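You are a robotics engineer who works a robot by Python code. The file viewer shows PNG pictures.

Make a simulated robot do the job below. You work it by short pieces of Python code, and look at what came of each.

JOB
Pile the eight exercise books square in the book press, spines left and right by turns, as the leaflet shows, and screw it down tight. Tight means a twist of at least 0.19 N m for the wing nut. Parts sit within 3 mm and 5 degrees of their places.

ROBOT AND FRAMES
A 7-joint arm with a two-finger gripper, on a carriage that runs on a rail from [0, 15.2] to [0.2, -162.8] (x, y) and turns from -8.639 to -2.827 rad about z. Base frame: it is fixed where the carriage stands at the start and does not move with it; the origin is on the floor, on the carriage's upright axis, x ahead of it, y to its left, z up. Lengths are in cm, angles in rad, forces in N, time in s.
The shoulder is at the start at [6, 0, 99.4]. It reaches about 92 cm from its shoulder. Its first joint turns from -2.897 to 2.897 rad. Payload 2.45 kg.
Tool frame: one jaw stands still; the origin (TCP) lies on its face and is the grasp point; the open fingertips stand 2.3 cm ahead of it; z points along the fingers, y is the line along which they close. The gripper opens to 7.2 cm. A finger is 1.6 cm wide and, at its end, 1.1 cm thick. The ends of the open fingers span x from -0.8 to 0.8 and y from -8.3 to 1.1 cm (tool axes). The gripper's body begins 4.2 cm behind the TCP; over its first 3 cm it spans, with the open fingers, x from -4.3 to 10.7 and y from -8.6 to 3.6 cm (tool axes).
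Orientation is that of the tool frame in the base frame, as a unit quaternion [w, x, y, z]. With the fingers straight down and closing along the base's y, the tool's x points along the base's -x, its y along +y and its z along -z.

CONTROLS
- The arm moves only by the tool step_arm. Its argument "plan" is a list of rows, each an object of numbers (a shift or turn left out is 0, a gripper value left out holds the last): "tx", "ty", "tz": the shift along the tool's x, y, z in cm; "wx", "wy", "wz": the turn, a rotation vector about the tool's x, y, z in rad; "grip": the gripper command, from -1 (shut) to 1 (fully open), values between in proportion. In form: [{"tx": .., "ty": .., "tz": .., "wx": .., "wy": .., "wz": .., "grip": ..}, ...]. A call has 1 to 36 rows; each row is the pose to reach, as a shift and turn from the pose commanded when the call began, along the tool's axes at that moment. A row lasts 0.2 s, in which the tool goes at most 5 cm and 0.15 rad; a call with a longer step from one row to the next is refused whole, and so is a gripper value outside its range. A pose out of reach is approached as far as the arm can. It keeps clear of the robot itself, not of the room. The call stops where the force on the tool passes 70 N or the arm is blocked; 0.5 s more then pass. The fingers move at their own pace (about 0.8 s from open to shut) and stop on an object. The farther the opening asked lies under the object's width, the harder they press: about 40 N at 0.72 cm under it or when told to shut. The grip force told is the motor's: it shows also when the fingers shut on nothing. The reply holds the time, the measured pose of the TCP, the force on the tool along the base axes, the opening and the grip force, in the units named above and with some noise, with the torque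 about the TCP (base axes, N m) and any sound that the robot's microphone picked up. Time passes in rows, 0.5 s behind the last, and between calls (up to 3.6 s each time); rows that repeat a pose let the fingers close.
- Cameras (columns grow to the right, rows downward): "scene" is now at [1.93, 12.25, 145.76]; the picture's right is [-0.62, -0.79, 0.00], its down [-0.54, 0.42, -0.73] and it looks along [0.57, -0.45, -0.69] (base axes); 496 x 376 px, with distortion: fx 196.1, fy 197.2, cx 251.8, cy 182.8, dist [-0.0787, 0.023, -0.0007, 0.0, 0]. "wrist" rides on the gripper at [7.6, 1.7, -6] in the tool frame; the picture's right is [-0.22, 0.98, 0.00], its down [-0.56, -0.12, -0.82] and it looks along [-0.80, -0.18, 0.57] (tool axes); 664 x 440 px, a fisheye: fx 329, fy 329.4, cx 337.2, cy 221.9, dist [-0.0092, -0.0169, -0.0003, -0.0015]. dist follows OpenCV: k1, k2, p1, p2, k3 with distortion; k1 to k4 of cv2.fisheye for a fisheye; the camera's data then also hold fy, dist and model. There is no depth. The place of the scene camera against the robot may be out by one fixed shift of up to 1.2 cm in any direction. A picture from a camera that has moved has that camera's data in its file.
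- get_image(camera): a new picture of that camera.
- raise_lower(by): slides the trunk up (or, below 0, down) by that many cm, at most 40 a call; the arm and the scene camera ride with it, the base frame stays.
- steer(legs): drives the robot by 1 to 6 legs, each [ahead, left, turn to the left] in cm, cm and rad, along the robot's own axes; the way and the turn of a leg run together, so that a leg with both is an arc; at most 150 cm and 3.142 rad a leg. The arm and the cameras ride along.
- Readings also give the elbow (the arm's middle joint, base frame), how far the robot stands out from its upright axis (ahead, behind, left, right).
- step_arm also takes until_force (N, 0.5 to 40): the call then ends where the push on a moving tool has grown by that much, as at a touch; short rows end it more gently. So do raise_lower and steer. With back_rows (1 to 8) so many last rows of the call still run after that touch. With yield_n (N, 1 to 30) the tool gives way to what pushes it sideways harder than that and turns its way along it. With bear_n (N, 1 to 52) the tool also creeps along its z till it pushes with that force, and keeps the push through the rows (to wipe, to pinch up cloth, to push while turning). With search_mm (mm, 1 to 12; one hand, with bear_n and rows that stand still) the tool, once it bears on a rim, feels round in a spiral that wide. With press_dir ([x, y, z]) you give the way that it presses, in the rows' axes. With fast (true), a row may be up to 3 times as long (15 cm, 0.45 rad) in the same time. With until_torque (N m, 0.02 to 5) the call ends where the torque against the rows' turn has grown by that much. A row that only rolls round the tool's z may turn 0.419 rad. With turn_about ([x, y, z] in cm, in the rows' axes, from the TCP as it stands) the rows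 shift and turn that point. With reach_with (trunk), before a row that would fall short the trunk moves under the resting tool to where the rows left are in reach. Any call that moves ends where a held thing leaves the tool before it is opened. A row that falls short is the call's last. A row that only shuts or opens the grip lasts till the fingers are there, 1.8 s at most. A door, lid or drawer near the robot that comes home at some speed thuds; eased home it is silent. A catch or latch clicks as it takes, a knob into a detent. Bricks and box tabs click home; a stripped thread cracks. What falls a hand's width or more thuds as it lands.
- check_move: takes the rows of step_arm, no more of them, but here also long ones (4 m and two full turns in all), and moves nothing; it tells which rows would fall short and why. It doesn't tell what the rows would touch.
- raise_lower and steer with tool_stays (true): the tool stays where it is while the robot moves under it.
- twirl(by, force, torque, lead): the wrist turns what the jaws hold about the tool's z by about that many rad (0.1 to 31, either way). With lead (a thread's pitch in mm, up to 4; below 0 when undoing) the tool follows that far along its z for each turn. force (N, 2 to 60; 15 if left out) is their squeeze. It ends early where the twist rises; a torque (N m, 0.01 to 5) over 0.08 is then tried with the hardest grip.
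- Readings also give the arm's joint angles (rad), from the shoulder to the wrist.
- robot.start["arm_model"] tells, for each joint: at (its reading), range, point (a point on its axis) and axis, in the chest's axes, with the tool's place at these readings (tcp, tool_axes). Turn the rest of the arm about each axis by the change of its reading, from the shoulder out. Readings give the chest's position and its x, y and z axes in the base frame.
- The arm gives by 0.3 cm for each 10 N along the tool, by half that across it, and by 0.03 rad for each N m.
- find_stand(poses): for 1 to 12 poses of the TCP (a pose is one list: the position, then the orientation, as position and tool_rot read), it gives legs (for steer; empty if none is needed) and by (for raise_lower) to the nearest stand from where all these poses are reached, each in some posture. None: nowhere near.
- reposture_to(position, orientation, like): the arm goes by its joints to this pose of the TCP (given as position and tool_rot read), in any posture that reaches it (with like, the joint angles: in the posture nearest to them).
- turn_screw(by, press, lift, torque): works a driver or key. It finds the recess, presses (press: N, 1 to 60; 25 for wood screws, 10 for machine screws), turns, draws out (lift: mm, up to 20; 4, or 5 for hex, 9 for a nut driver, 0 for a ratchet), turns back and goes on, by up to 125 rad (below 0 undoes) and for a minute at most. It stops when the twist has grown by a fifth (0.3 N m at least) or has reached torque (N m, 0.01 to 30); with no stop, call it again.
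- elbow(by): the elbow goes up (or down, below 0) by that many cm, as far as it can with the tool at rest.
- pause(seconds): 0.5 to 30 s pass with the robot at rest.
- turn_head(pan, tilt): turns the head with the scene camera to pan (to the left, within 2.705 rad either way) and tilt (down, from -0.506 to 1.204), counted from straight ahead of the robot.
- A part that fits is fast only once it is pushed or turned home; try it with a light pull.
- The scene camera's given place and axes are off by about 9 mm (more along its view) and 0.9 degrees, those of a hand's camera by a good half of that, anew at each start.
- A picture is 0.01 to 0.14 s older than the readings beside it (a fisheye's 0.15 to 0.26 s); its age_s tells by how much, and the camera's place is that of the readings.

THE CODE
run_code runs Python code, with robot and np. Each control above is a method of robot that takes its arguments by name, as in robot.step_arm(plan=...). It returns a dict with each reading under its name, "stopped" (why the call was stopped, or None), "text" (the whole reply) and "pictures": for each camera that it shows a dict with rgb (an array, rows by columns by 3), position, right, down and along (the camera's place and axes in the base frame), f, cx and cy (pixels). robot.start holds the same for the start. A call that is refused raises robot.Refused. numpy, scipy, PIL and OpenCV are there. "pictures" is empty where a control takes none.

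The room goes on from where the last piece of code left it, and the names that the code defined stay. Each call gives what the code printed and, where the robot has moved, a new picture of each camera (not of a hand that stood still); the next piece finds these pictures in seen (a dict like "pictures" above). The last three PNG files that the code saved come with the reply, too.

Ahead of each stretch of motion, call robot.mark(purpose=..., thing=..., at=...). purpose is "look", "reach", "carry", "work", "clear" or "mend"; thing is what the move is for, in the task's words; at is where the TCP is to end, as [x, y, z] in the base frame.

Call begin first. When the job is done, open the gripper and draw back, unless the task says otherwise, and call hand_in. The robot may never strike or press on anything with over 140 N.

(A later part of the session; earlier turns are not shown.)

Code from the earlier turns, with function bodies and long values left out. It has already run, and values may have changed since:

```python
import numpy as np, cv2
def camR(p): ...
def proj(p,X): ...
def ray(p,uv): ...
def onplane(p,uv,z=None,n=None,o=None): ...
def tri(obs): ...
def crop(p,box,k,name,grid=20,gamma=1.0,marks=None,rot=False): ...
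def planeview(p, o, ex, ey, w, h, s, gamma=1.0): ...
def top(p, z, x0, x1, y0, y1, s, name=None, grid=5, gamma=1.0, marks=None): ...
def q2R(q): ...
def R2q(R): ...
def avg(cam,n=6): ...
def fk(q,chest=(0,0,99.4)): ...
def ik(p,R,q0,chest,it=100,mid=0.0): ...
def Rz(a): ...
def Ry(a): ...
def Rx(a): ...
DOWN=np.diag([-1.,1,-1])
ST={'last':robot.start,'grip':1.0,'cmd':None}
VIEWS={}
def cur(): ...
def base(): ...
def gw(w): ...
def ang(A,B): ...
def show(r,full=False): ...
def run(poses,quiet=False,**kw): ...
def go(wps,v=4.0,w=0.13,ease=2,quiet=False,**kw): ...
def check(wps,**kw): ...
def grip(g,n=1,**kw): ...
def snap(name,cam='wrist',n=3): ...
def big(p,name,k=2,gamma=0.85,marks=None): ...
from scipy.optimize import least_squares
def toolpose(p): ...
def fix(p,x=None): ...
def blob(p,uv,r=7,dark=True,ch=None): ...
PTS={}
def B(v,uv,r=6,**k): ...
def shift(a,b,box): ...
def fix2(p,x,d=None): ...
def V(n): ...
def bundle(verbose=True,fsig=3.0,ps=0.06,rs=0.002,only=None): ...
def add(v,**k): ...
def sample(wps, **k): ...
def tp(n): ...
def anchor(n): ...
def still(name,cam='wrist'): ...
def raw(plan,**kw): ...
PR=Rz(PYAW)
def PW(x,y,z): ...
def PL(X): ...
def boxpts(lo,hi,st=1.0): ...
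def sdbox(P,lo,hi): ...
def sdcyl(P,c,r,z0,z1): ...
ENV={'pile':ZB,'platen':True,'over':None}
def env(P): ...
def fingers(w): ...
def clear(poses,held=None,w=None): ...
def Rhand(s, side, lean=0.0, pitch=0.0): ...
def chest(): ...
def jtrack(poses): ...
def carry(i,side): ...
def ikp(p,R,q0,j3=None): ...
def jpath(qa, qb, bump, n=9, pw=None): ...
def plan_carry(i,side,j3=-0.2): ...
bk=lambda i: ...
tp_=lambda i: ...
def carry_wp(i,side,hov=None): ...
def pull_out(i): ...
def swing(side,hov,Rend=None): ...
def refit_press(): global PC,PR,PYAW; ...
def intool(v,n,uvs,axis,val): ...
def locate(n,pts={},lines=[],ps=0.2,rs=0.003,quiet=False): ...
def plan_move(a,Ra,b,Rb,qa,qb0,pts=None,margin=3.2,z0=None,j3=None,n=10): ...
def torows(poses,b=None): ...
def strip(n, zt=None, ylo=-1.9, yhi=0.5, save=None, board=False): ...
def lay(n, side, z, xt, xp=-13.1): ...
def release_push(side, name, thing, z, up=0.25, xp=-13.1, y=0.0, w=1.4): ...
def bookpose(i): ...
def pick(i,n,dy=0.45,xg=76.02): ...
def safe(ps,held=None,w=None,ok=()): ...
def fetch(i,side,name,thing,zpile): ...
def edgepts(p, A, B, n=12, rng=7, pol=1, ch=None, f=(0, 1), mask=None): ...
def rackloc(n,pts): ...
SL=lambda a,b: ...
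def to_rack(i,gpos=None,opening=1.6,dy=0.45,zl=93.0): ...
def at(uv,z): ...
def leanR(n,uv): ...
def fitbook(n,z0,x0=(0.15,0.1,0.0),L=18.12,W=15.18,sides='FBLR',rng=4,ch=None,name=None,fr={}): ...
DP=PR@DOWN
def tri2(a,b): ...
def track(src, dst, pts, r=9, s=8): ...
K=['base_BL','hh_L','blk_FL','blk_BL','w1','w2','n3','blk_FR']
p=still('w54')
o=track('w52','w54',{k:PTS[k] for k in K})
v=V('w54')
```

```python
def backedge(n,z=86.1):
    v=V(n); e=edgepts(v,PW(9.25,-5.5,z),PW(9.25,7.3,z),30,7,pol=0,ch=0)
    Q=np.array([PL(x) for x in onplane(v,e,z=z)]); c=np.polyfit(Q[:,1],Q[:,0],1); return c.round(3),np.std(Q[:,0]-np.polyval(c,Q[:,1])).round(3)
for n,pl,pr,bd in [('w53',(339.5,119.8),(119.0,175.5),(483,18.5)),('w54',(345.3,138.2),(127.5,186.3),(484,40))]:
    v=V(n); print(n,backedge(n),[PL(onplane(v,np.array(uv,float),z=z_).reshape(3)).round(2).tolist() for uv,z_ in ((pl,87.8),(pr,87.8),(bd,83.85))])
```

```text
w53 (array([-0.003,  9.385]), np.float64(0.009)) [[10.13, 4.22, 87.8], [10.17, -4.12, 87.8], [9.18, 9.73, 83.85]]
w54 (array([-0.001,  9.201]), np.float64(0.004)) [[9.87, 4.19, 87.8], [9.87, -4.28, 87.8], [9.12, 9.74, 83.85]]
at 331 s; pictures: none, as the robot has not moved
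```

```python
anchor('w54')
hs=np.array([PTS[k] for k in ('pl_hFL','pl_hBL','pl_hBR','pl_hFR')]); PLC=hs.mean(0)
nom=np.array([[-5.8,8.27],[5.8,8.27],[5.8,-8.27],[-5.8,-8.27]]); d=hs[:,:2]-PLC[:2]
PLY=np.arctan2((nom[:,0]*d[:,1]-nom[:,1]*d[:,0]).sum(),(nom*d).sum()); print(PLC,np.degrees(PLY))
P2=DOWN@Rz(-np.pi/2); RP=Rz(PLY)@P2; print(RP.round(3))
gp=PLC+Rz(PLY)@[-0.93,0,0]; gp[2]=82.25
hov=gp+[-0.6,0,6.5]
from scipy.spatial.transform import Rotation as Rot, Slerp
def mid(Ra,Rb,f): return Ra@Rot.from_rotvec(Rot.from_matrix(Ra.T@Rb).as_rotvec()*f).as_matrix()
wp=[(PW(12.0,3.57,89.2),DP,None,0.8),(PW(12.2,3.3,93.0),DP,None,2.0),(PW(8,-14,94.5),mid(DP,RP,0.5),gw(3.2),4.0),(hov,RP,None,3.5)]
ps=sample(wp,w=0.145); 
safe(ps[3:],None,None)
print([PL(p[0]).round(1).tolist() for p in ps])
rr=robot.check_move(plan=torows(ps[:36])); print(rr['text'])
```

```text
[ 41.318 -48.623  79.527] -0.10920671692051047
[[-0.002 -1.     0.   ]
 [-1.     0.002  0.   ]
 [ 0.     0.    -1.   ]]
14 rows; clearances {}
[[11.5, 3.5, 89.1], [11.9, 3.5, 89.8], [12.1, 3.4, 91.3], [11.9, 2.3, 92.7], [11.4, -0.1, 93.3], [10.6, -3.1, 93.6], [9.9, -6.2, 93.8], [9.2, -9.2, 94.1], [8.4, -12.2, 94.3], [7.3, -15.2, 94.0], [5.8, -18.1, 93.2], [4.3, -21.0, 92.3], [2.7, -23.9, 91.4], [1.2, -26.7, 90.5], [-0.4, -29.6, 89.6], [-1.5, -31.7, 89.0], [-1.9, -32.4, 88.8]]
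every row is in reach
at 331 s; pictures: scene, wrist
```

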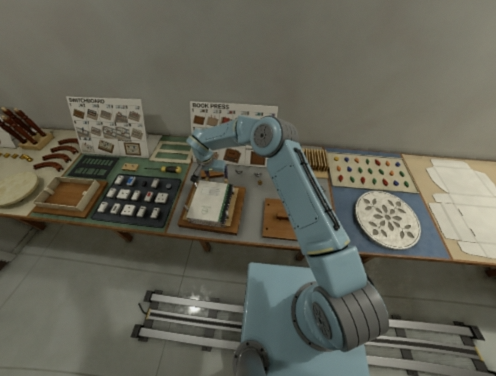

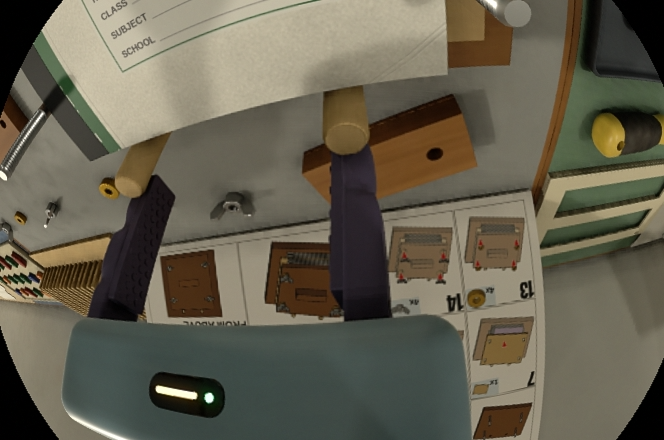

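```python
robot.mark(purpose='reach',thing='platen (by its handle)',at=gp.tolist())
r=run(ps); p=still('w55'); big(p,'a.png',marks=proj(V('w55'),list(PTS.values())))
```

```text
t 335.1 p [39.44, -48.48, 88.51] q [0.001, -0.704, 0.71, -0.002] F [0.4, -0.4, 0.5] T [0.02, 0.04, 0.01] w 3.2 gf 0.1 J [ 0.37  0.83  0.74  2.41 -1.65  0.61 -0.06]
  >> joints allow a turn about the tool's z of: [3.142, -2.967]
at 336 s; pictures: scene, wrist, a.png
```

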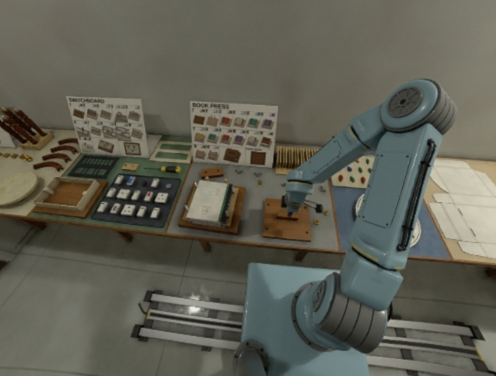

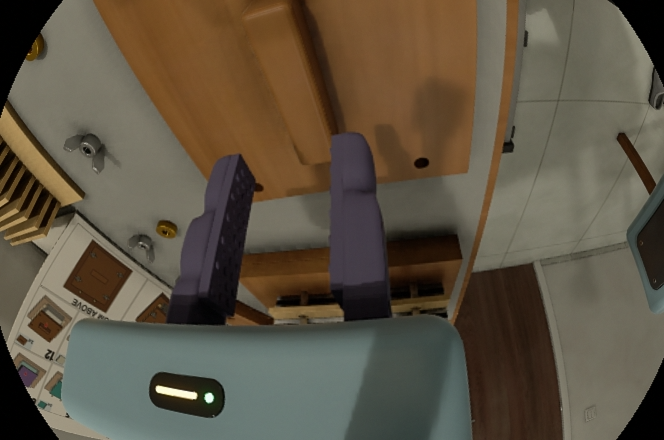

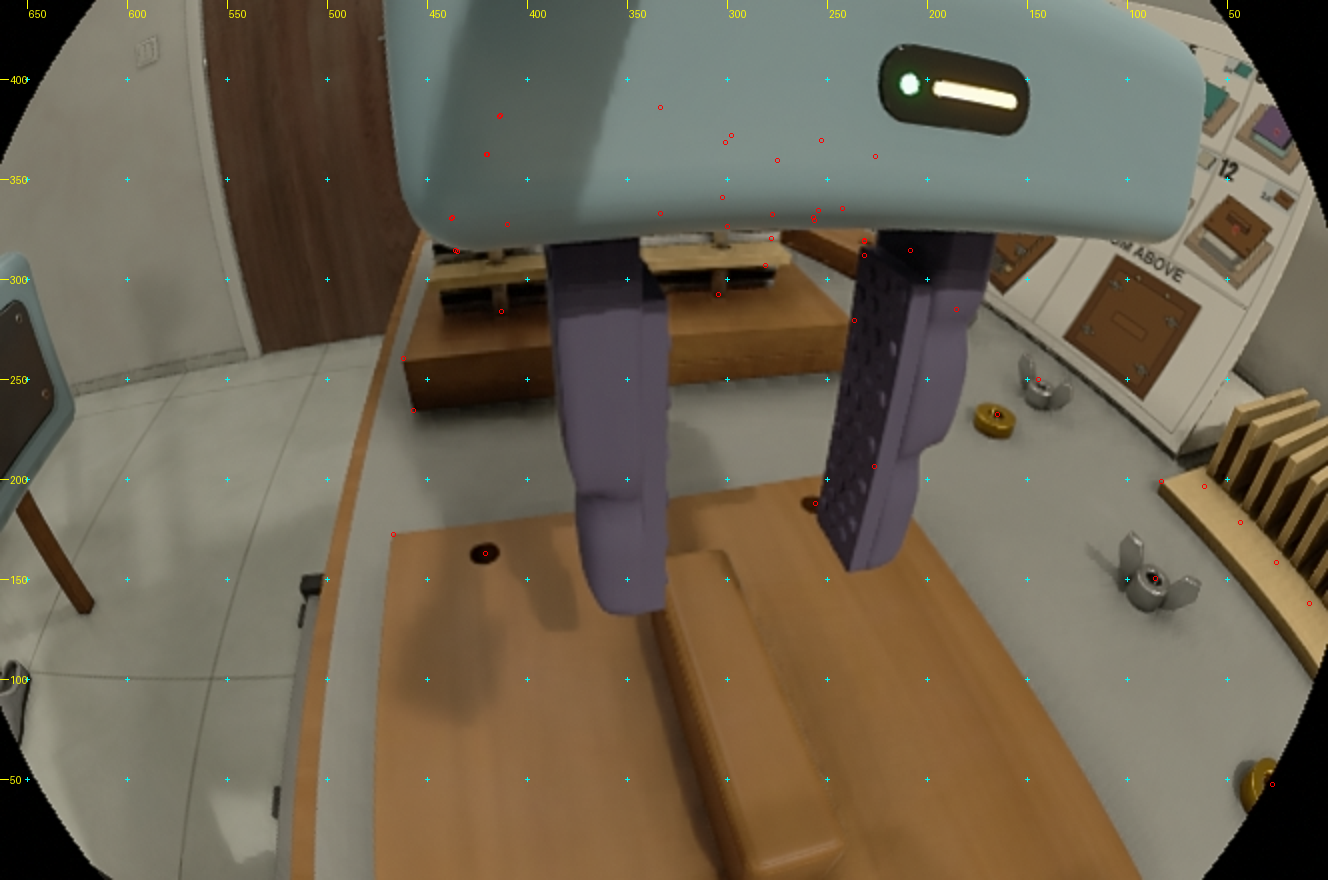

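```python
v=V('w55')
crop(v,(220,0,480,200),5,'a.png',grid=10,marks=proj(v,list(PTS.values())))
crop(v,(50,110,260,280),6,'b.png',grid=10,marks=proj(v,list(PTS.values())))
crop(v,(380,210,480,330),8,'c.png',grid=10,gamma=0.7,marks=proj(v,list(PTS.values())))
```

```text
at 336 s; pictures: a.png, b.png, c.png
```

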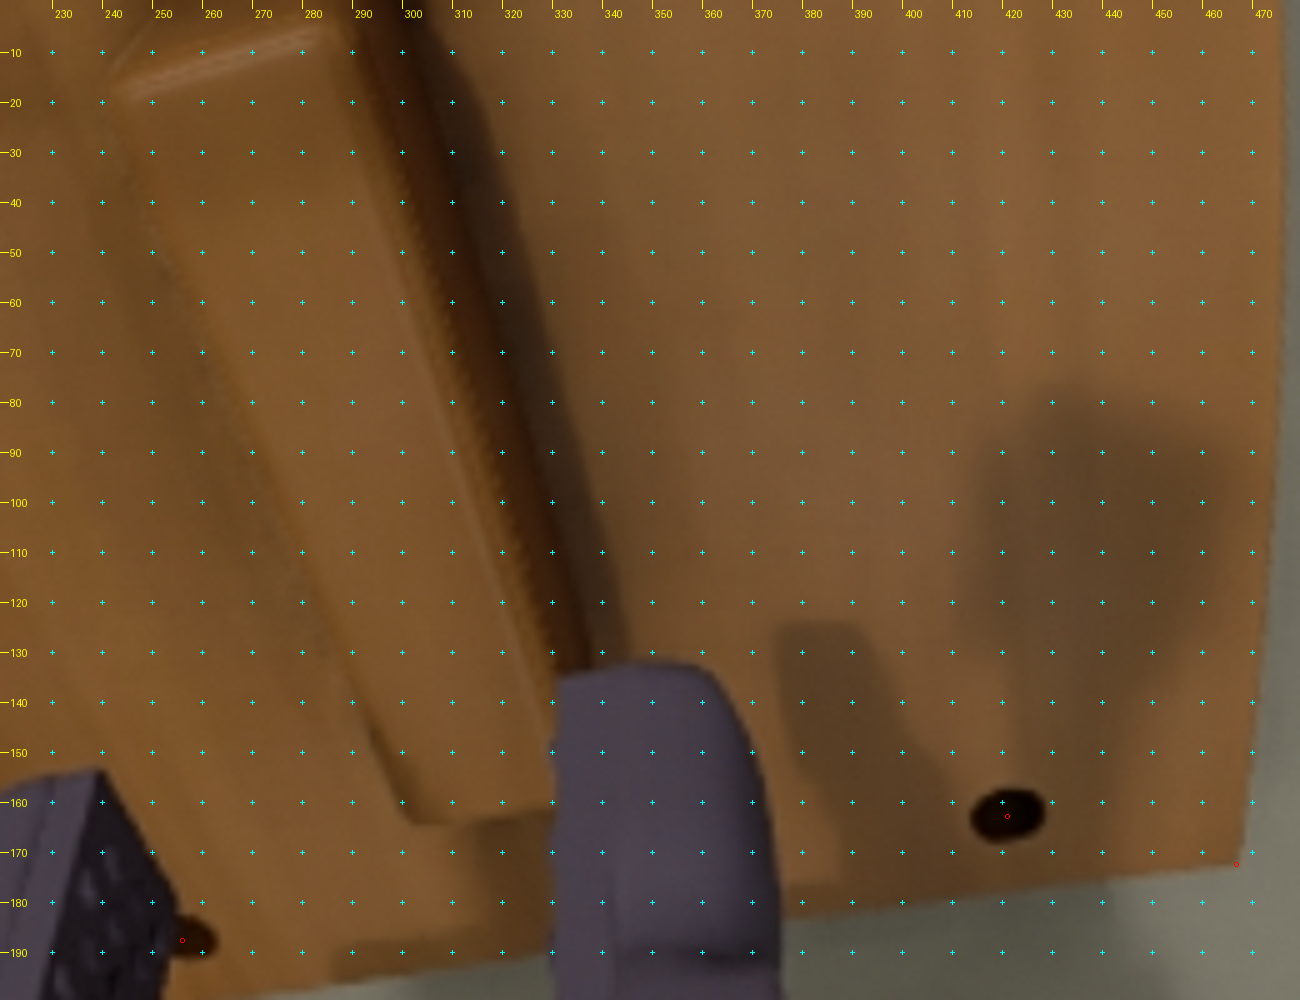

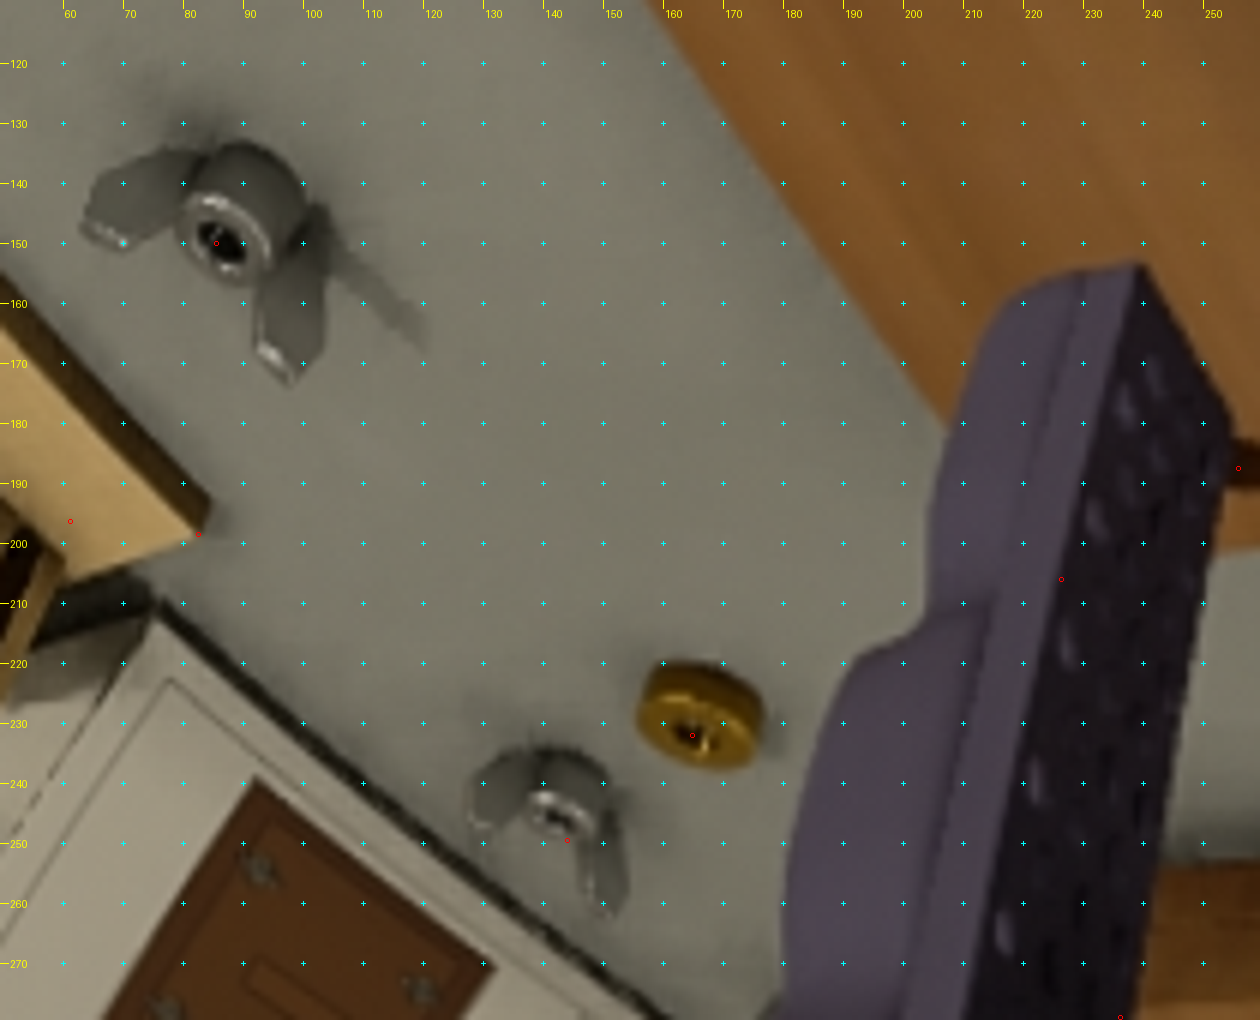

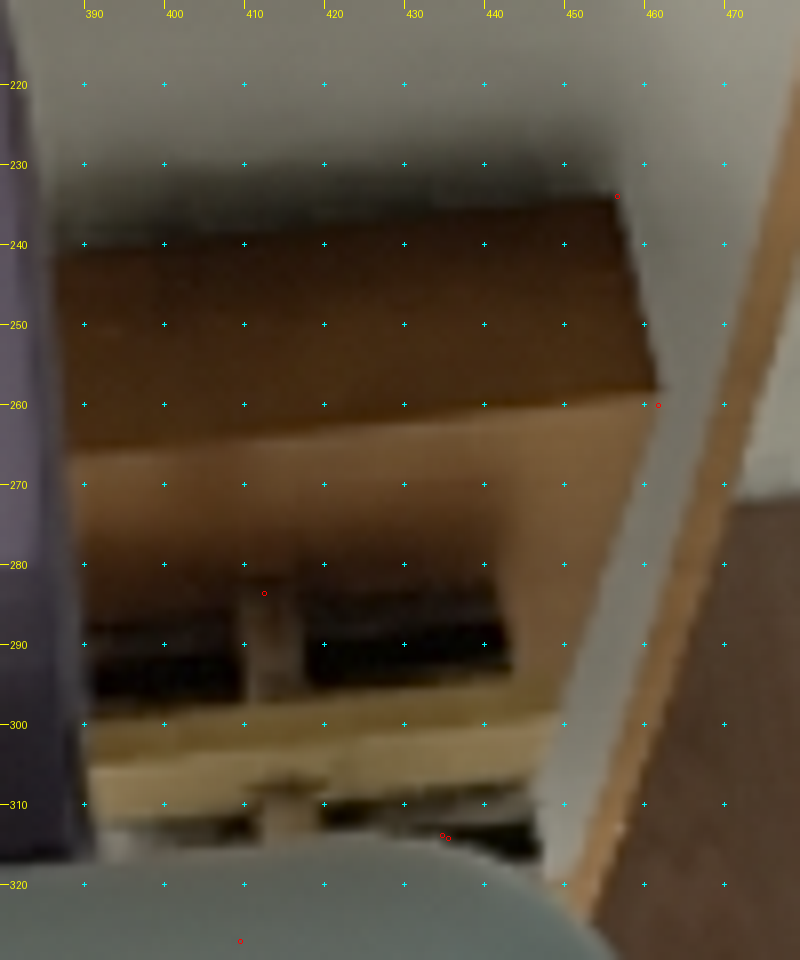

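```python
locate('w55',{'pl_hFL':(421.2,162.7),'pl_hBL':(257.0,187.0),'pl_FL':(467.4,172.0),'base_FR':(462.1,258.6),'base_FRb':(456.5,234.0),'w1':(165.3,231.8),'rack_FL':(82.6,198.6),'n3':(86.2,149.8)},rs=0.005)
v=V('w55'); print(tp('w55')[0], ST['cmd'][0])
for zz_ in (81.9,82.1,82.3):
    print(zz_,[onplane(v,np.array(uv,float),z=zz_).reshape(3)[:2].round(2).tolist() for uv in [(240,17),(289,4),(301,165),(293,146),(327,125),(305,60)]])
print('foot',[onplane(v,np.array(uv,float),z=79.53).reshape(3)[:2].round(2).tolist() for uv in [(338,130),(318,60),(302,8)]])
im=top(v,82.1,38,45,-56,-42,60,'a.png',grid=1)
```

```text
w55 shift [ 0.11 -0.07  0.05] [1.5 2.2 1.4] res [[0.3, -0.2, -0.2, 0.2, -0.2, -0.1, -0.2, 0.9, 0.2, -0.5, 0.0, 0.0, 0.2, -0.2, -0.1, 0.0]] tool in press [ -2.054 -32.37   88.589]
[ 39.6   -48.557  88.589] [ 39.788 -48.621  88.75 ]
81.9 [[42.41, -52.9], [40.37, -52.83], [42.48, -44.01], [42.47, -45.47], [40.41, -46.42], [40.47, -50.16]]
82.1 [[42.34, -52.96], [40.33, -52.89], [42.41, -44.2], [42.4, -45.64], [40.37, -46.57], [40.43, -50.25]]
82.3 [[42.27, -53.01], [40.29, -52.94], [42.33, -44.39], [42.32, -45.81], [40.33, -46.73], [40.38, -50.35]]
foot [[40.36, -44.09], [40.34, -48.87], [40.34, -51.84]]
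at 336 s; pictures: a.png
```

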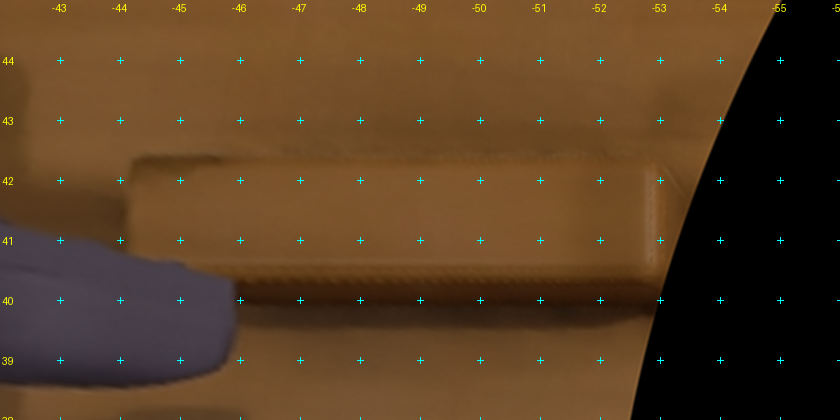

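```python
anchor('w55')
gp=np.array([40.32,-48.62,82.3])
wp=[(gp+[-0.55,0,2.5],RP,None,2.0),(gp+[-0.45,0,0.1],RP,None,1.2),(gp,RP,None,0.4)]
ps=sample(wp,ease=1)+[(gp,RP,-1.0)]*4
rr=robot.check_move(plan=torows(ps)); print(rr['text']); assert 'every row' in rr['text']
r=run(ps); p=still('w56'); big(p,'a.png',marks=proj(V('w56'),list(PTS.values())))
```

```text
every row is in reach
t 338.5 p [40.32, -48.51, 82.25] q [0.002, -0.706, 0.709, 0.002] F [-0.1, -0.9, -0.1] T [0.29, 0.22, 0.01] w 2.16 gf 39.8 J [ 0.31  1.    0.64  2.35 -1.91  0.61  0.13]
  >> mean force: [-0.17, 0.12, 0.55]
  >> joints allow a turn about the tool's z of: [4.014, -4.363]
at 339 s; pictures: scene, wrist, a.png
```

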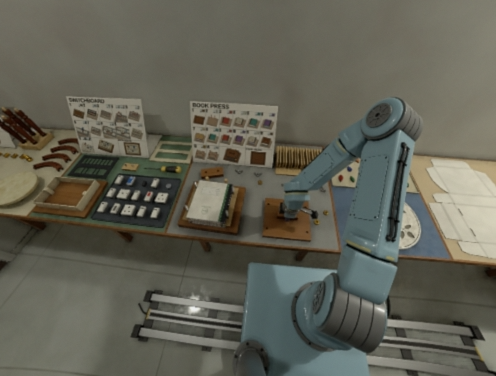

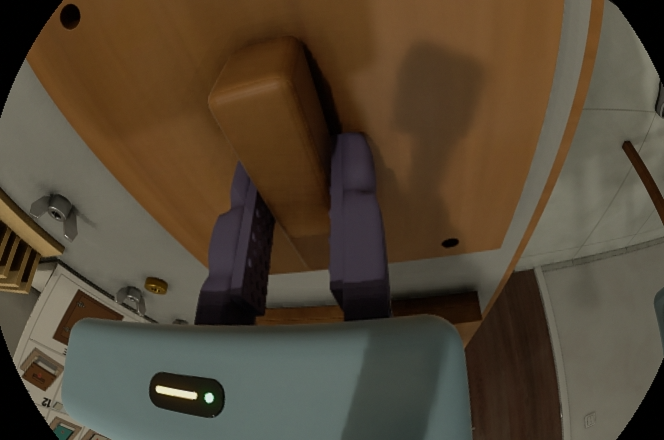

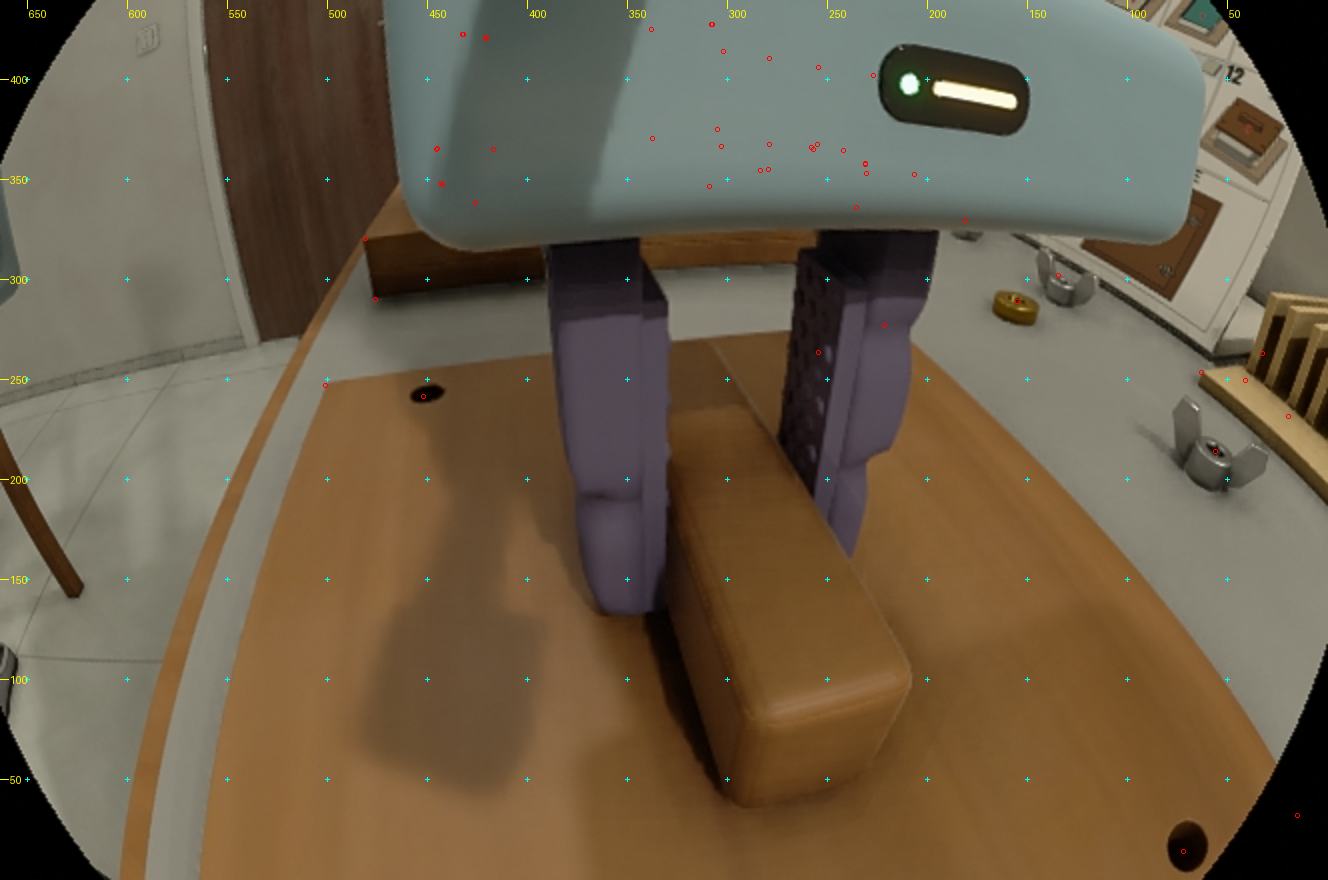

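```python
ENV['platen']=False
RQ=PR@P2
off=np.array([1.08,0,0])   # platen centre from the TCP, press axes
PLP=np.array([[x_,y_-1.08,z_] for x_ in np.linspace(-9.8,9.8,15) for y_ in np.linspace(-9.1,9.1,15) for z_ in (2.75,4.15)])
robot.mark(purpose='carry',thing='platen',at=PW(-1.08,0,90.3).tolist())
b,Rb=base()
e=PW(-1.08,-9.0,94.9)
wp=[(b+[0,0,2.5],RP,None,1.3),(b+[0,2.0,9.5],RP,None,3.0),(b+[0.3,9.0,12.6],mid(RP,RQ,0.5),None,3.5),(e,RQ,None,3.0)]
ps=sample(wp); safe(ps[2:],PLP,2.2)
rr=robot.check_move(plan=torows(ps)); assert 'every row' in rr['text']
r=run(ps); p=still('w57'); big(p,'a.png',marks=proj(V('w57'),list(PTS.values()))); print(ST['last']['wrist_force'])
```

```text
12 rows; clearances {('held', 'stud'): (1.56, 10)}
t 342.2 p [41.33, -25.26, 95.06] q [0.002, -0.696, 0.718, 0.003] F [-0.6, -0.3, -4.1] T [0.0, 0.04, 0.01] w 2.16 gf 40.0 J [-0.08  0.88  0.92  1.98 -1.24  0.96 -0.21]
  >> joints allow a turn about the tool's z of: [6.109, -2.793]
[-0.2, -0.4, -3.3]
at 343 s; pictures: scene, wrist, a.png
```

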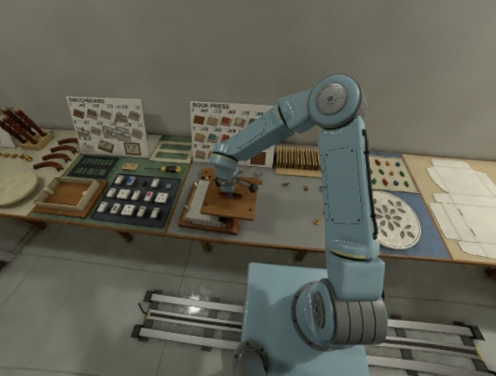

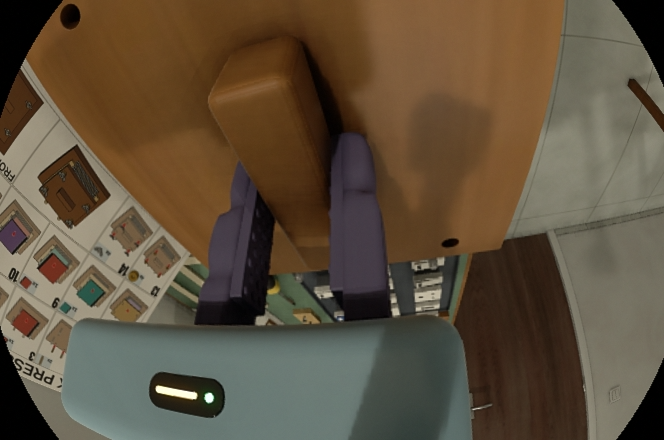

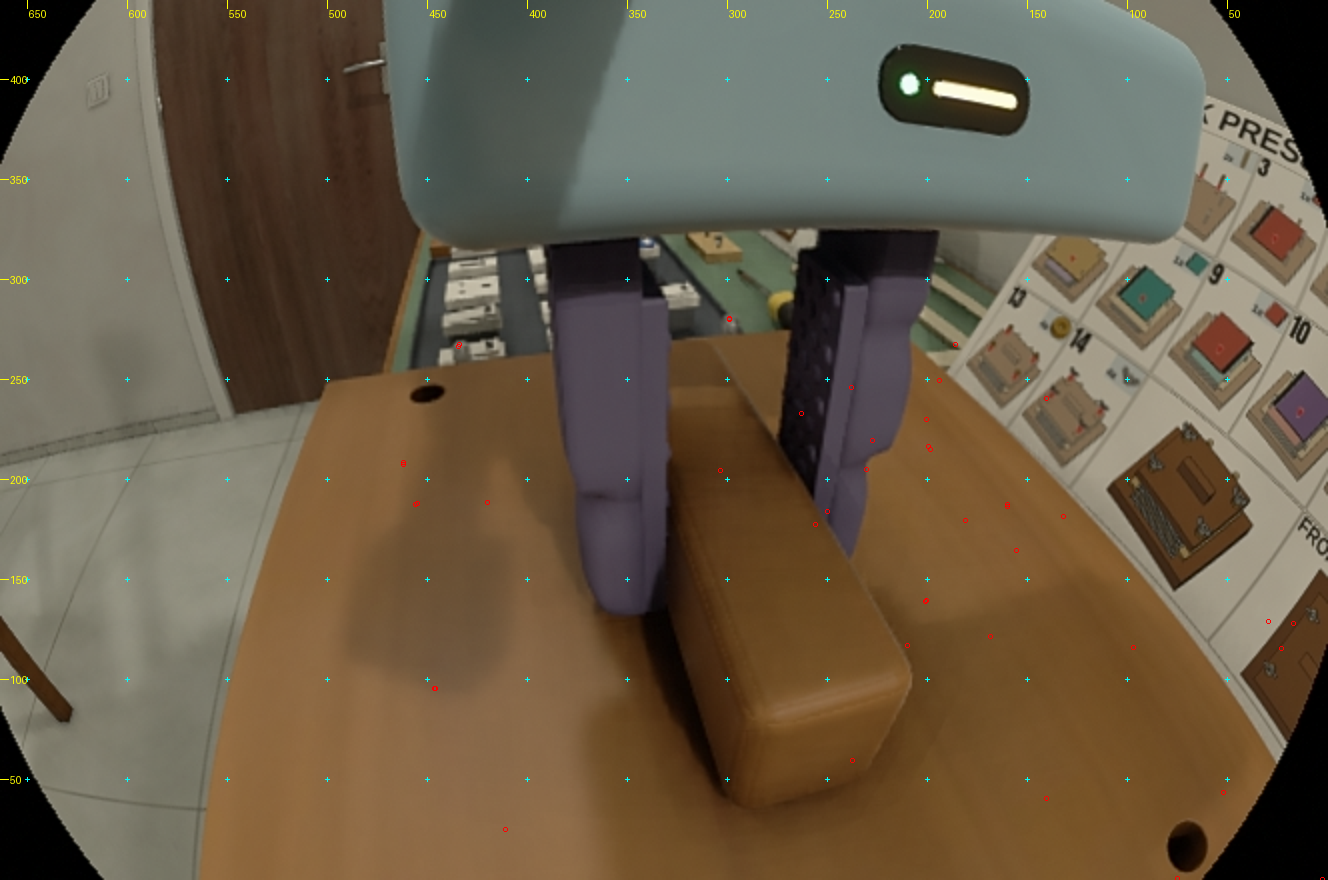

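```python
v=V('w57')
crop(v,(410,225,520,290),10,'a.png',grid=10,marks=proj(v,[PTS['tFL'],PTS['tBL']]))
crop(v,(265,255,335,305),14,'b.png',grid=10,marks=proj(v,[PTS['tFL'],PTS['tBL']]))
crop(v,(20,0,110,70),10,'c.png',grid=10)
for k in ('pl_hFL','pl_hBL','pl_hBR','pl_hFR','pl_FL','pl_BL','pl_BR','pl_FR'): print(k,(Rz(-PLY)@(PTS[k]-PLC)).round(2))
print(B('w57',(450,242.5),r=12), B('w57',(69.5,16),r=16))
```

```text
pl_hFL [-5.8   8.27 -0.  ]
pl_hBL [5.8  8.27 0.  ]
pl_hBR [ 5.8  -8.28  0.  ]
pl_hFR [-5.8  -8.27 -0.  ]
pl_FL [-9.1   9.76 -0.01]
pl_BL [ 9.05  9.77 -0.01]
pl_BR [ 9.09 -9.81 -0.  ]
pl_FR [-9.15 -9.71 -0.  ]
(np.float64(449.54), np.float64(242.59)) (np.float64(69.83), np.float64(15.93))
at 343 s; pictures: a.png, b.png, c.png
```

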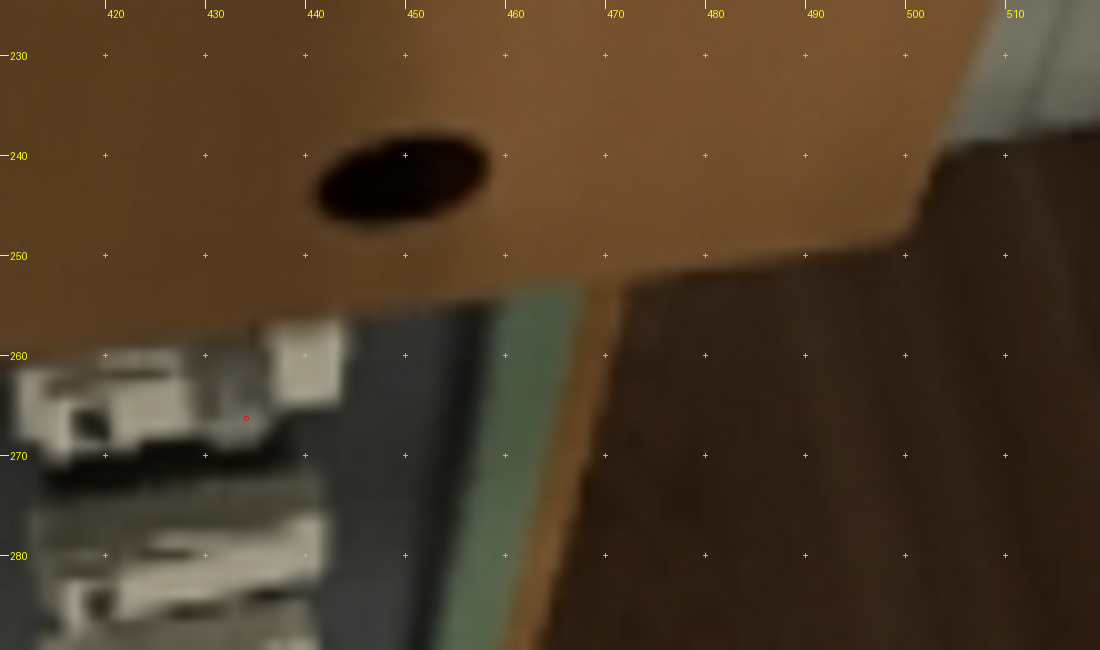

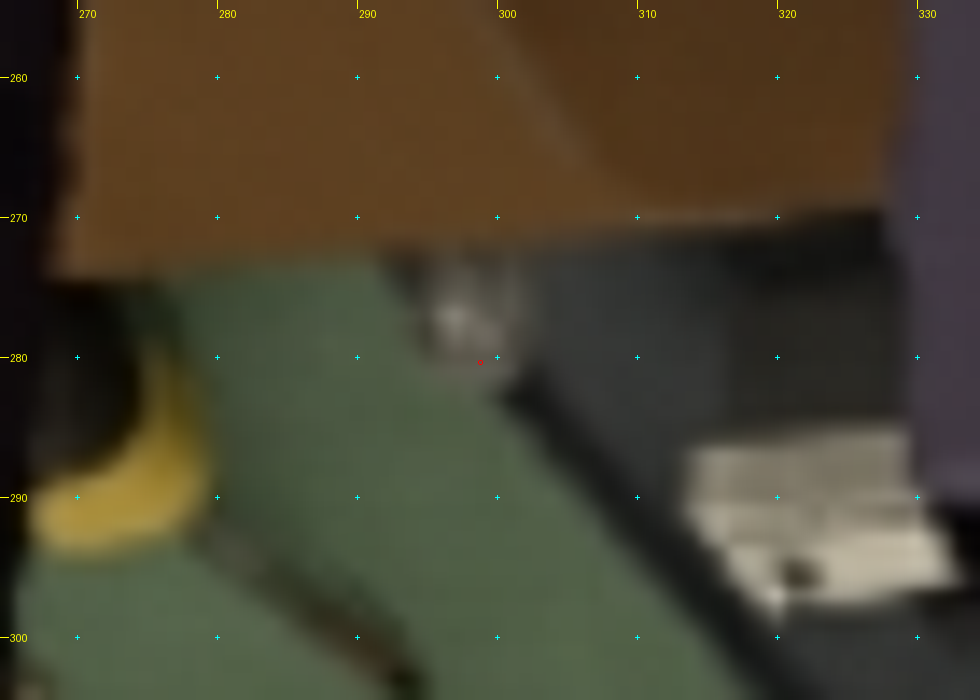

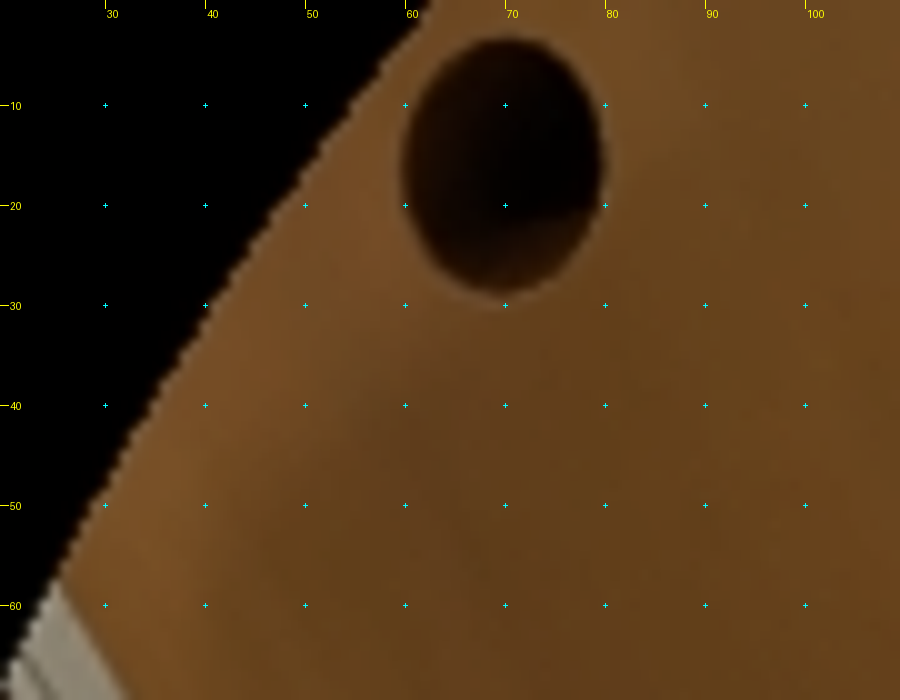

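```python
def fitplaten(n):
    v=V(n); t,R=tp(n)
    # platen frame in the tool: axes as the press's when the tool is RQ
    R0=P2.T; c0=np.array([0,-1.08,2.72])
    def W(q,X): 
        Rq=R0@Rot.from_rotvec(q[3:]).as_matrix(); return t+(c0+q[:3]+np.atleast_2d(X)@Rq.T)@R.T
    q=np.zeros(6); hl={'a':([-5.8,8.27,0],B(n,(450,242.5),r=12)),'b':([5.8,-8.27,0],B(n,(69.5,16),r=16))}
    E={'F':([-9.1,-5.5,0],[-9.1,9.3,0]),'L1':([-8.8,9.77,0],[-3.2,9.77,0]),'L2':([2.2,9.77,0],[5.0,9.77,0]),'B':([9.1,-6.5,0],[9.1,6.5,0])}
    for it in range(3):
        obs={k:edgepts(v,W(q,a)[0],W(q,b)[0],20,5 if it==0 else 3,pol=0,ch=0) for k,(a,b) in E.items()}
        def res(q):
            o=[2*(proj(v,W(q,X))[0]-np.array(uv)) for X,uv in hl.values()]
            for k,e in obs.items():
                if len(e)==0: continue
                nn=np.cross(W(q,E[k][0])[0]-v['position'],W(q,E[k][1])[0]-v['position']); o.append(0.6*ray(v,e)@(nn/np.linalg.norm(nn))*329)
            return np.r_[np.concatenate(o),q[3:5]/0.03]
        s=least_squares(res,q,loss='cauchy',f_scale=0.5); q=s.x
    print(n,'platen centre in tool',(c0+q[:3]).round(3),'rot mrad',(q[3:]*1000).round(1),'holes res',s.fun[:4].round(2),'med',np.median(np.abs(s.fun)).round(2),{k:len(e) for k,e in obs.items()})
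    return c0+q[:3],R0@Rot.from_rotvec(q[3:]).as_matrix()
PIN=fitplaten('w57'); fitplaten('w56')
# leaflet plane from warped matches between located views
def lplane(par): 
    n_=Rz(par[1])@np.array([-np.cos(par[0]),0,np.sin(par[0])]); o_=np.array([69.7+par[2],-20,78.3]); return n_,o_
def match(src,dst,X,n_,r=8,s=5,th=0.8):
    vs,vd=V(src),V(dst); g=lambda a:np.asarray(a,np.float32).mean(2)
    uv=proj(vd,X[None])[0]; u0,v0=int(round(uv[0])),int(round(uv[1]))
    if not(r+s<u0<663-r-s and r+s<v0<439-r-s): return None
    uu,vv=np.meshgrid(np.arange(-r,r+1)+u0,np.arange(-r,r+1)+v0)
    Wp=onplane(vd,np.c_[uu.ravel(),vv.ravel()].astype(float),n=n_,o=X); m=proj(vs,Wp).reshape(2*r+1,2*r+1,2).astype(np.float32)
    if m[...,0].min()<1 or m[...,0].max()>662 or m[...,1].min()<1 or m[...,1].max()>438: return None
    T=cv2.remap(GR(src),m[...,0],m[...,1],cv2.INTER_CUBIC); I=GR(dst)[v0-r-s:v0+r+s+1,u0-r-s:u0+r+s+1]
    if T.std()<4: return None
    C=cv2.matchTemplate(I,T,cv2.TM_CCOEFF_NORMED); j,i=np.unravel_index(C.argmax(),C.shape)
    if C.max()<th or min(i,j)==0 or max(i,j)==2*s: return None
    f=lambda a,b,c:0.5*(a-c)/(a-2*b+c)
    return np.array([uv[0]+i-s+f(*C[j,i-1:i+2]),uv[1]+j-s+f(*C[j-1:j+2,i])])
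_G={}
def GR(n):
    if n not in _G: _G[n]=cv2.GaussianBlur(np.asarray(VIEWS[n]['rgb'],np.float32).mean(2),(0,0),0.6)
    return _G[n]
n_,o_=lplane([np.arcsin(0.49),0,0])
v=V('w57'); mask=np.zeros((440,664),np.uint8); cv2.fillPoly(mask,[np.array([(12,100),(25,85),(175,262),(140,310),(70,310),(50,370),(25,350),(5,250)])],255)
cs=cv2.goodFeaturesToTrack(GR('w57'),60,0.02,10,mask=mask,blockSize=7).reshape(-1,2)
LM={}
for i,c in enumerate(cs):
    X=onplane(v,c.astype(float),n=n_,o=o_).reshape(3); ob=[]
    for d_ in ('w51','w52','w53','w54','w55'):
        m=match('w57',d_,X,n_,r=9,s=6,th=0.85)
        if m is not None: ob.append((d_,m))
    LM[i]=(c,X,ob)
print([(i,[o[0] for o in LM[i][2]]) for i in LM if LM[i][2]])
```

```text
w57 platen centre in tool [-0.041 -0.985  2.77 ] rot mrad [-6.  -1.9 -6.3] holes res [ 0.02  1.51 -0.1  -0.05] med 0.15 {'F': 15, 'L1': 19, 'L2': 20, 'B': 20}
w56 platen centre in tool [ 0.011 -1.038  2.813] rot mrad [-0.1 -1.2  0.2] holes res [-0.06  0.14 -0.3   0.01] med 0.14 {'F': 9, 'L1': 10, 'L2': 20, 'B': 9}
[(2, ['w51', 'w52', 'w53', 'w54']), (4, ['w53', 'w54', 'w55']), (6, ['w51', 'w52', 'w53', 'w54']), (13, ['w51', 'w52', 'w53', 'w54']), (14, ['w51', 'w52', 'w53', 'w54']), (15, ['w52', 'w53', 'w54']), (16, ['w51', 'w52', 'w53', 'w54']), (18, ['w51', 'w52', 'w53', 'w54']), (20, ['w53', 'w54']), (22, ['w51', 'w52', 'w53', 'w54']), (23, ['w52', 'w53', 'w54']), (27, ['w51', 'w52', 'w53', 'w54']), (32, ['w51', 'w52']), (34, ['w51', 'w52']), (35, ['w51', 'w52', 'w53', 'w54']), (40, ['w51']), (41, ['w51']), (43, ['w51']), (44, ['w51', 'w52', 'w53', 'w54']), (47, ['w51', 'w52']), (48, ['w52', 'w53', 'w54', 'w55']), (50, ['w51']), (53, ['w51', 'w52', 'w53', 'w54']), (54, ['w51', 'w52', 'w53', 'w54']), (55, ['w51', 'w52']), (57, ['w51', 'w52', 'w53',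 'w54'])]
at 343 s; pictures: none, as the robot has not moved
```

```python
for n in ('w56','w57'): print(B(n,(450,242.5),r=12), B(n,(69.5,16),r=16))
PIN=fitplaten('w56')
ids=[i for i in LM if len(LM[i][2])>=3 or ('w51' in [o[0] for o in LM[i][2]] and len(LM[i][2])>=2)]
# plane + in-plane landmark places from the located views
def res(par):
    n_,o_=lplane(par); o=[]
    for i in ids:
        Xs=np.array([onplane(V(d_),m,n=n_,o=o_).reshape(3) for d_,m in LM[i][2]]); o.append((Xs-Xs.mean(0)).ravel())
    return np.concatenate(o)
s=least_squares(res,[np.arcsin(0.49),0,0],loss='soft_l1',f_scale=0.03); LP=s.x; print(LP,np.sqrt(np.mean(s.fun**2)))
n_,o_=lplane(LP)
LX={i:np.mean([onplane(V(d_),m,n=n_,o=o_).reshape(3) for d_,m in LM[i][2]],0) for i in ids}
for i in ids: PTS['L%d'%i]=LX[i]
o={'L%d'%i:tuple(LM[i][0]) for i in ids}
locate('w57',o,rs=0.005)
print(proj(V('w57'),[PTS['tFL'],PTS['tBL']]))
o.update({'tFL':(433.2,267.0),'tBL':(298,280.3)})
locate('w57',o,rs=0.005)
t,R=tp('w57'); print('platen centre',PL(t+R@PIN[0]),'rot',Rot.from_matrix(PR.T@R@PIN[1]).as_rotvec()*1000)
```

```text
(np.float64(449.75), np.float64(242.6)) (np.float64(69.6), np.float64(15.93))
(np.float64(449.54), np.float64(242.59)) (np.float64(69.83), np.float64(15.93))
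w56 platen centre in tool [ 0.011 -1.038  2.813] rot mrad [-0.1 -1.2  0.2] holes res [-0.06  0.14 -0.3   0.01] med 0.14 {'F': 9, 'L1': 10, 'L2': 20, 'B': 9}
[ 0.528  0.    -0.154] 0.02240144699356298
w57 shift [-0.09 -0.14  0.06] [-2.3 -1.2  0.9] res [[0.1, -0.0, -0.1, -0.1, 0.0, -0.0, -0.0, 0.0, 0.0, 0.0, 0.2, 0.5, 0.1, 0.0, -0.1, -0.1, -0.1, -0.1, -0.2, -0.2, 0.0, -0.0, 0.1, 0.1, -0.0, 0.1, 0.1, -0.0, -0.0, 0.0, -0.1, 0.1, -0.1, -0.2, 0.1, 0.0, 0.0, 0.1, 0.1, -0.1, -0.0, -0.0]] tool in press [-1.062 -9.048 95.051]
[[432.948 267.422]
 [298.36  281.043]]
w57 shift [-0.11 -0.09  0.1 ] [-2.7 -0.4 -0.3] res [[0.1, -0.0, -0.2, -0.2, 0.0, -0.1, -0.0, -0.0, 0.1, 0.0, 0.2, 0.5, 0.1, 0.0, -0.1, -0.1, -0.2, -0.2, -0.2, -0.2, 0.0, -0.0, 0.1, 0.1, -0.0, 0.1, 0.1, 0.0, -0.0, 0.0, -0.1, 0.0, -0.1, -0.2, 0.0, 0.0, 0.0, 0.1, 0.1, -0.1, 0.0, -0.0, -0.3, -0.1, 0.3, 0.4]] tool in press [-1.078 -9.004 95.085]
platen centre [-0.04  -9.004 92.272] rot [ 2.305 -1.034  4.384]
at 343 s; pictures: none, as the robot has not moved
```

```python
anchor('w57')
def tool_for(c,Rp=None):
    R=(PR if Rp is None else Rp)@PIN[1].T; return np.asarray(c)-R@PIN[0],R
def platen_now(n):
    t,R=tp(n); c=PL(t+R@PIN[0]); rv=Rot.from_matrix(PR.T@R@PIN[1]).as_rotvec(); print('platen centre',c.round(3),'rot mrad',(rv*1000).round(1)); return c,rv
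def locleaf(n,src=('w57',),extra={}):
    o={}
    for i in ids:
        ms=[m for m in (match(s_,n,LX[i],n_,r=9,s=6,th=0.88) for s_ in src if s_!=n) if m is not None]
        if ms: o['L%d'%i]=tuple(np.mean(ms,0))
    print(len(o),'landmarks'); o.update(extra); locate(n,o,rs=0.005)
tq,Rq=tool_for(PW(0,0,91.4))
r=go([(tool_for(PW(0,-2.5,92.0))[0],Rq,None,2.5),(tq,Rq,None,0.9)],ease=1)
p=still('w58'); locleaf('w58'); platen_now('w58'); big(p,'a.png',marks=proj(V('w58'),list(PTS.values())))
```

```text
t 344.4 p [41.76, -16.27, 94.2] q [-0.001, -0.693, 0.721, 0.001] F [-0.5, 0.3, -4.0] T [0.01, 0.02, 0.03] w 2.16 gf 39.9 J [-0.28  0.98  0.9   1.73 -1.24  1.09 -0.24]
  >> joints allow a turn about the tool's z of: [5.76, -2.793]
19 landmarks
w58 shift [-0.07 -0.1   0.04] [-1.5 -1.1 -0.7] res [[-0.1, 0.1, -0.1, -0.1, -0.1, 0.1, -0.0, -0.0, 0.2, -0.1, -0.1, -0.0, 0.1, 0.0, 0.1, -0.0, 0.1, -0.1, 0.0, 0.1, 0.1, 0.0, 0.1, -0.1, 0.0, 0.1, 0.3, -0.0, -0.0, -0.2, -0.3, 0.0, -0.1, 0.1, -0.3, 0.1, 0.1, -0.0]] tool in press [-1.032 -0.081 94.219]
platen centre [ 0.009 -0.107 91.407] rot mrad [-4.1 -2.2 -3.2]
at 345 s; pictures: scene, wrist, a.png
```

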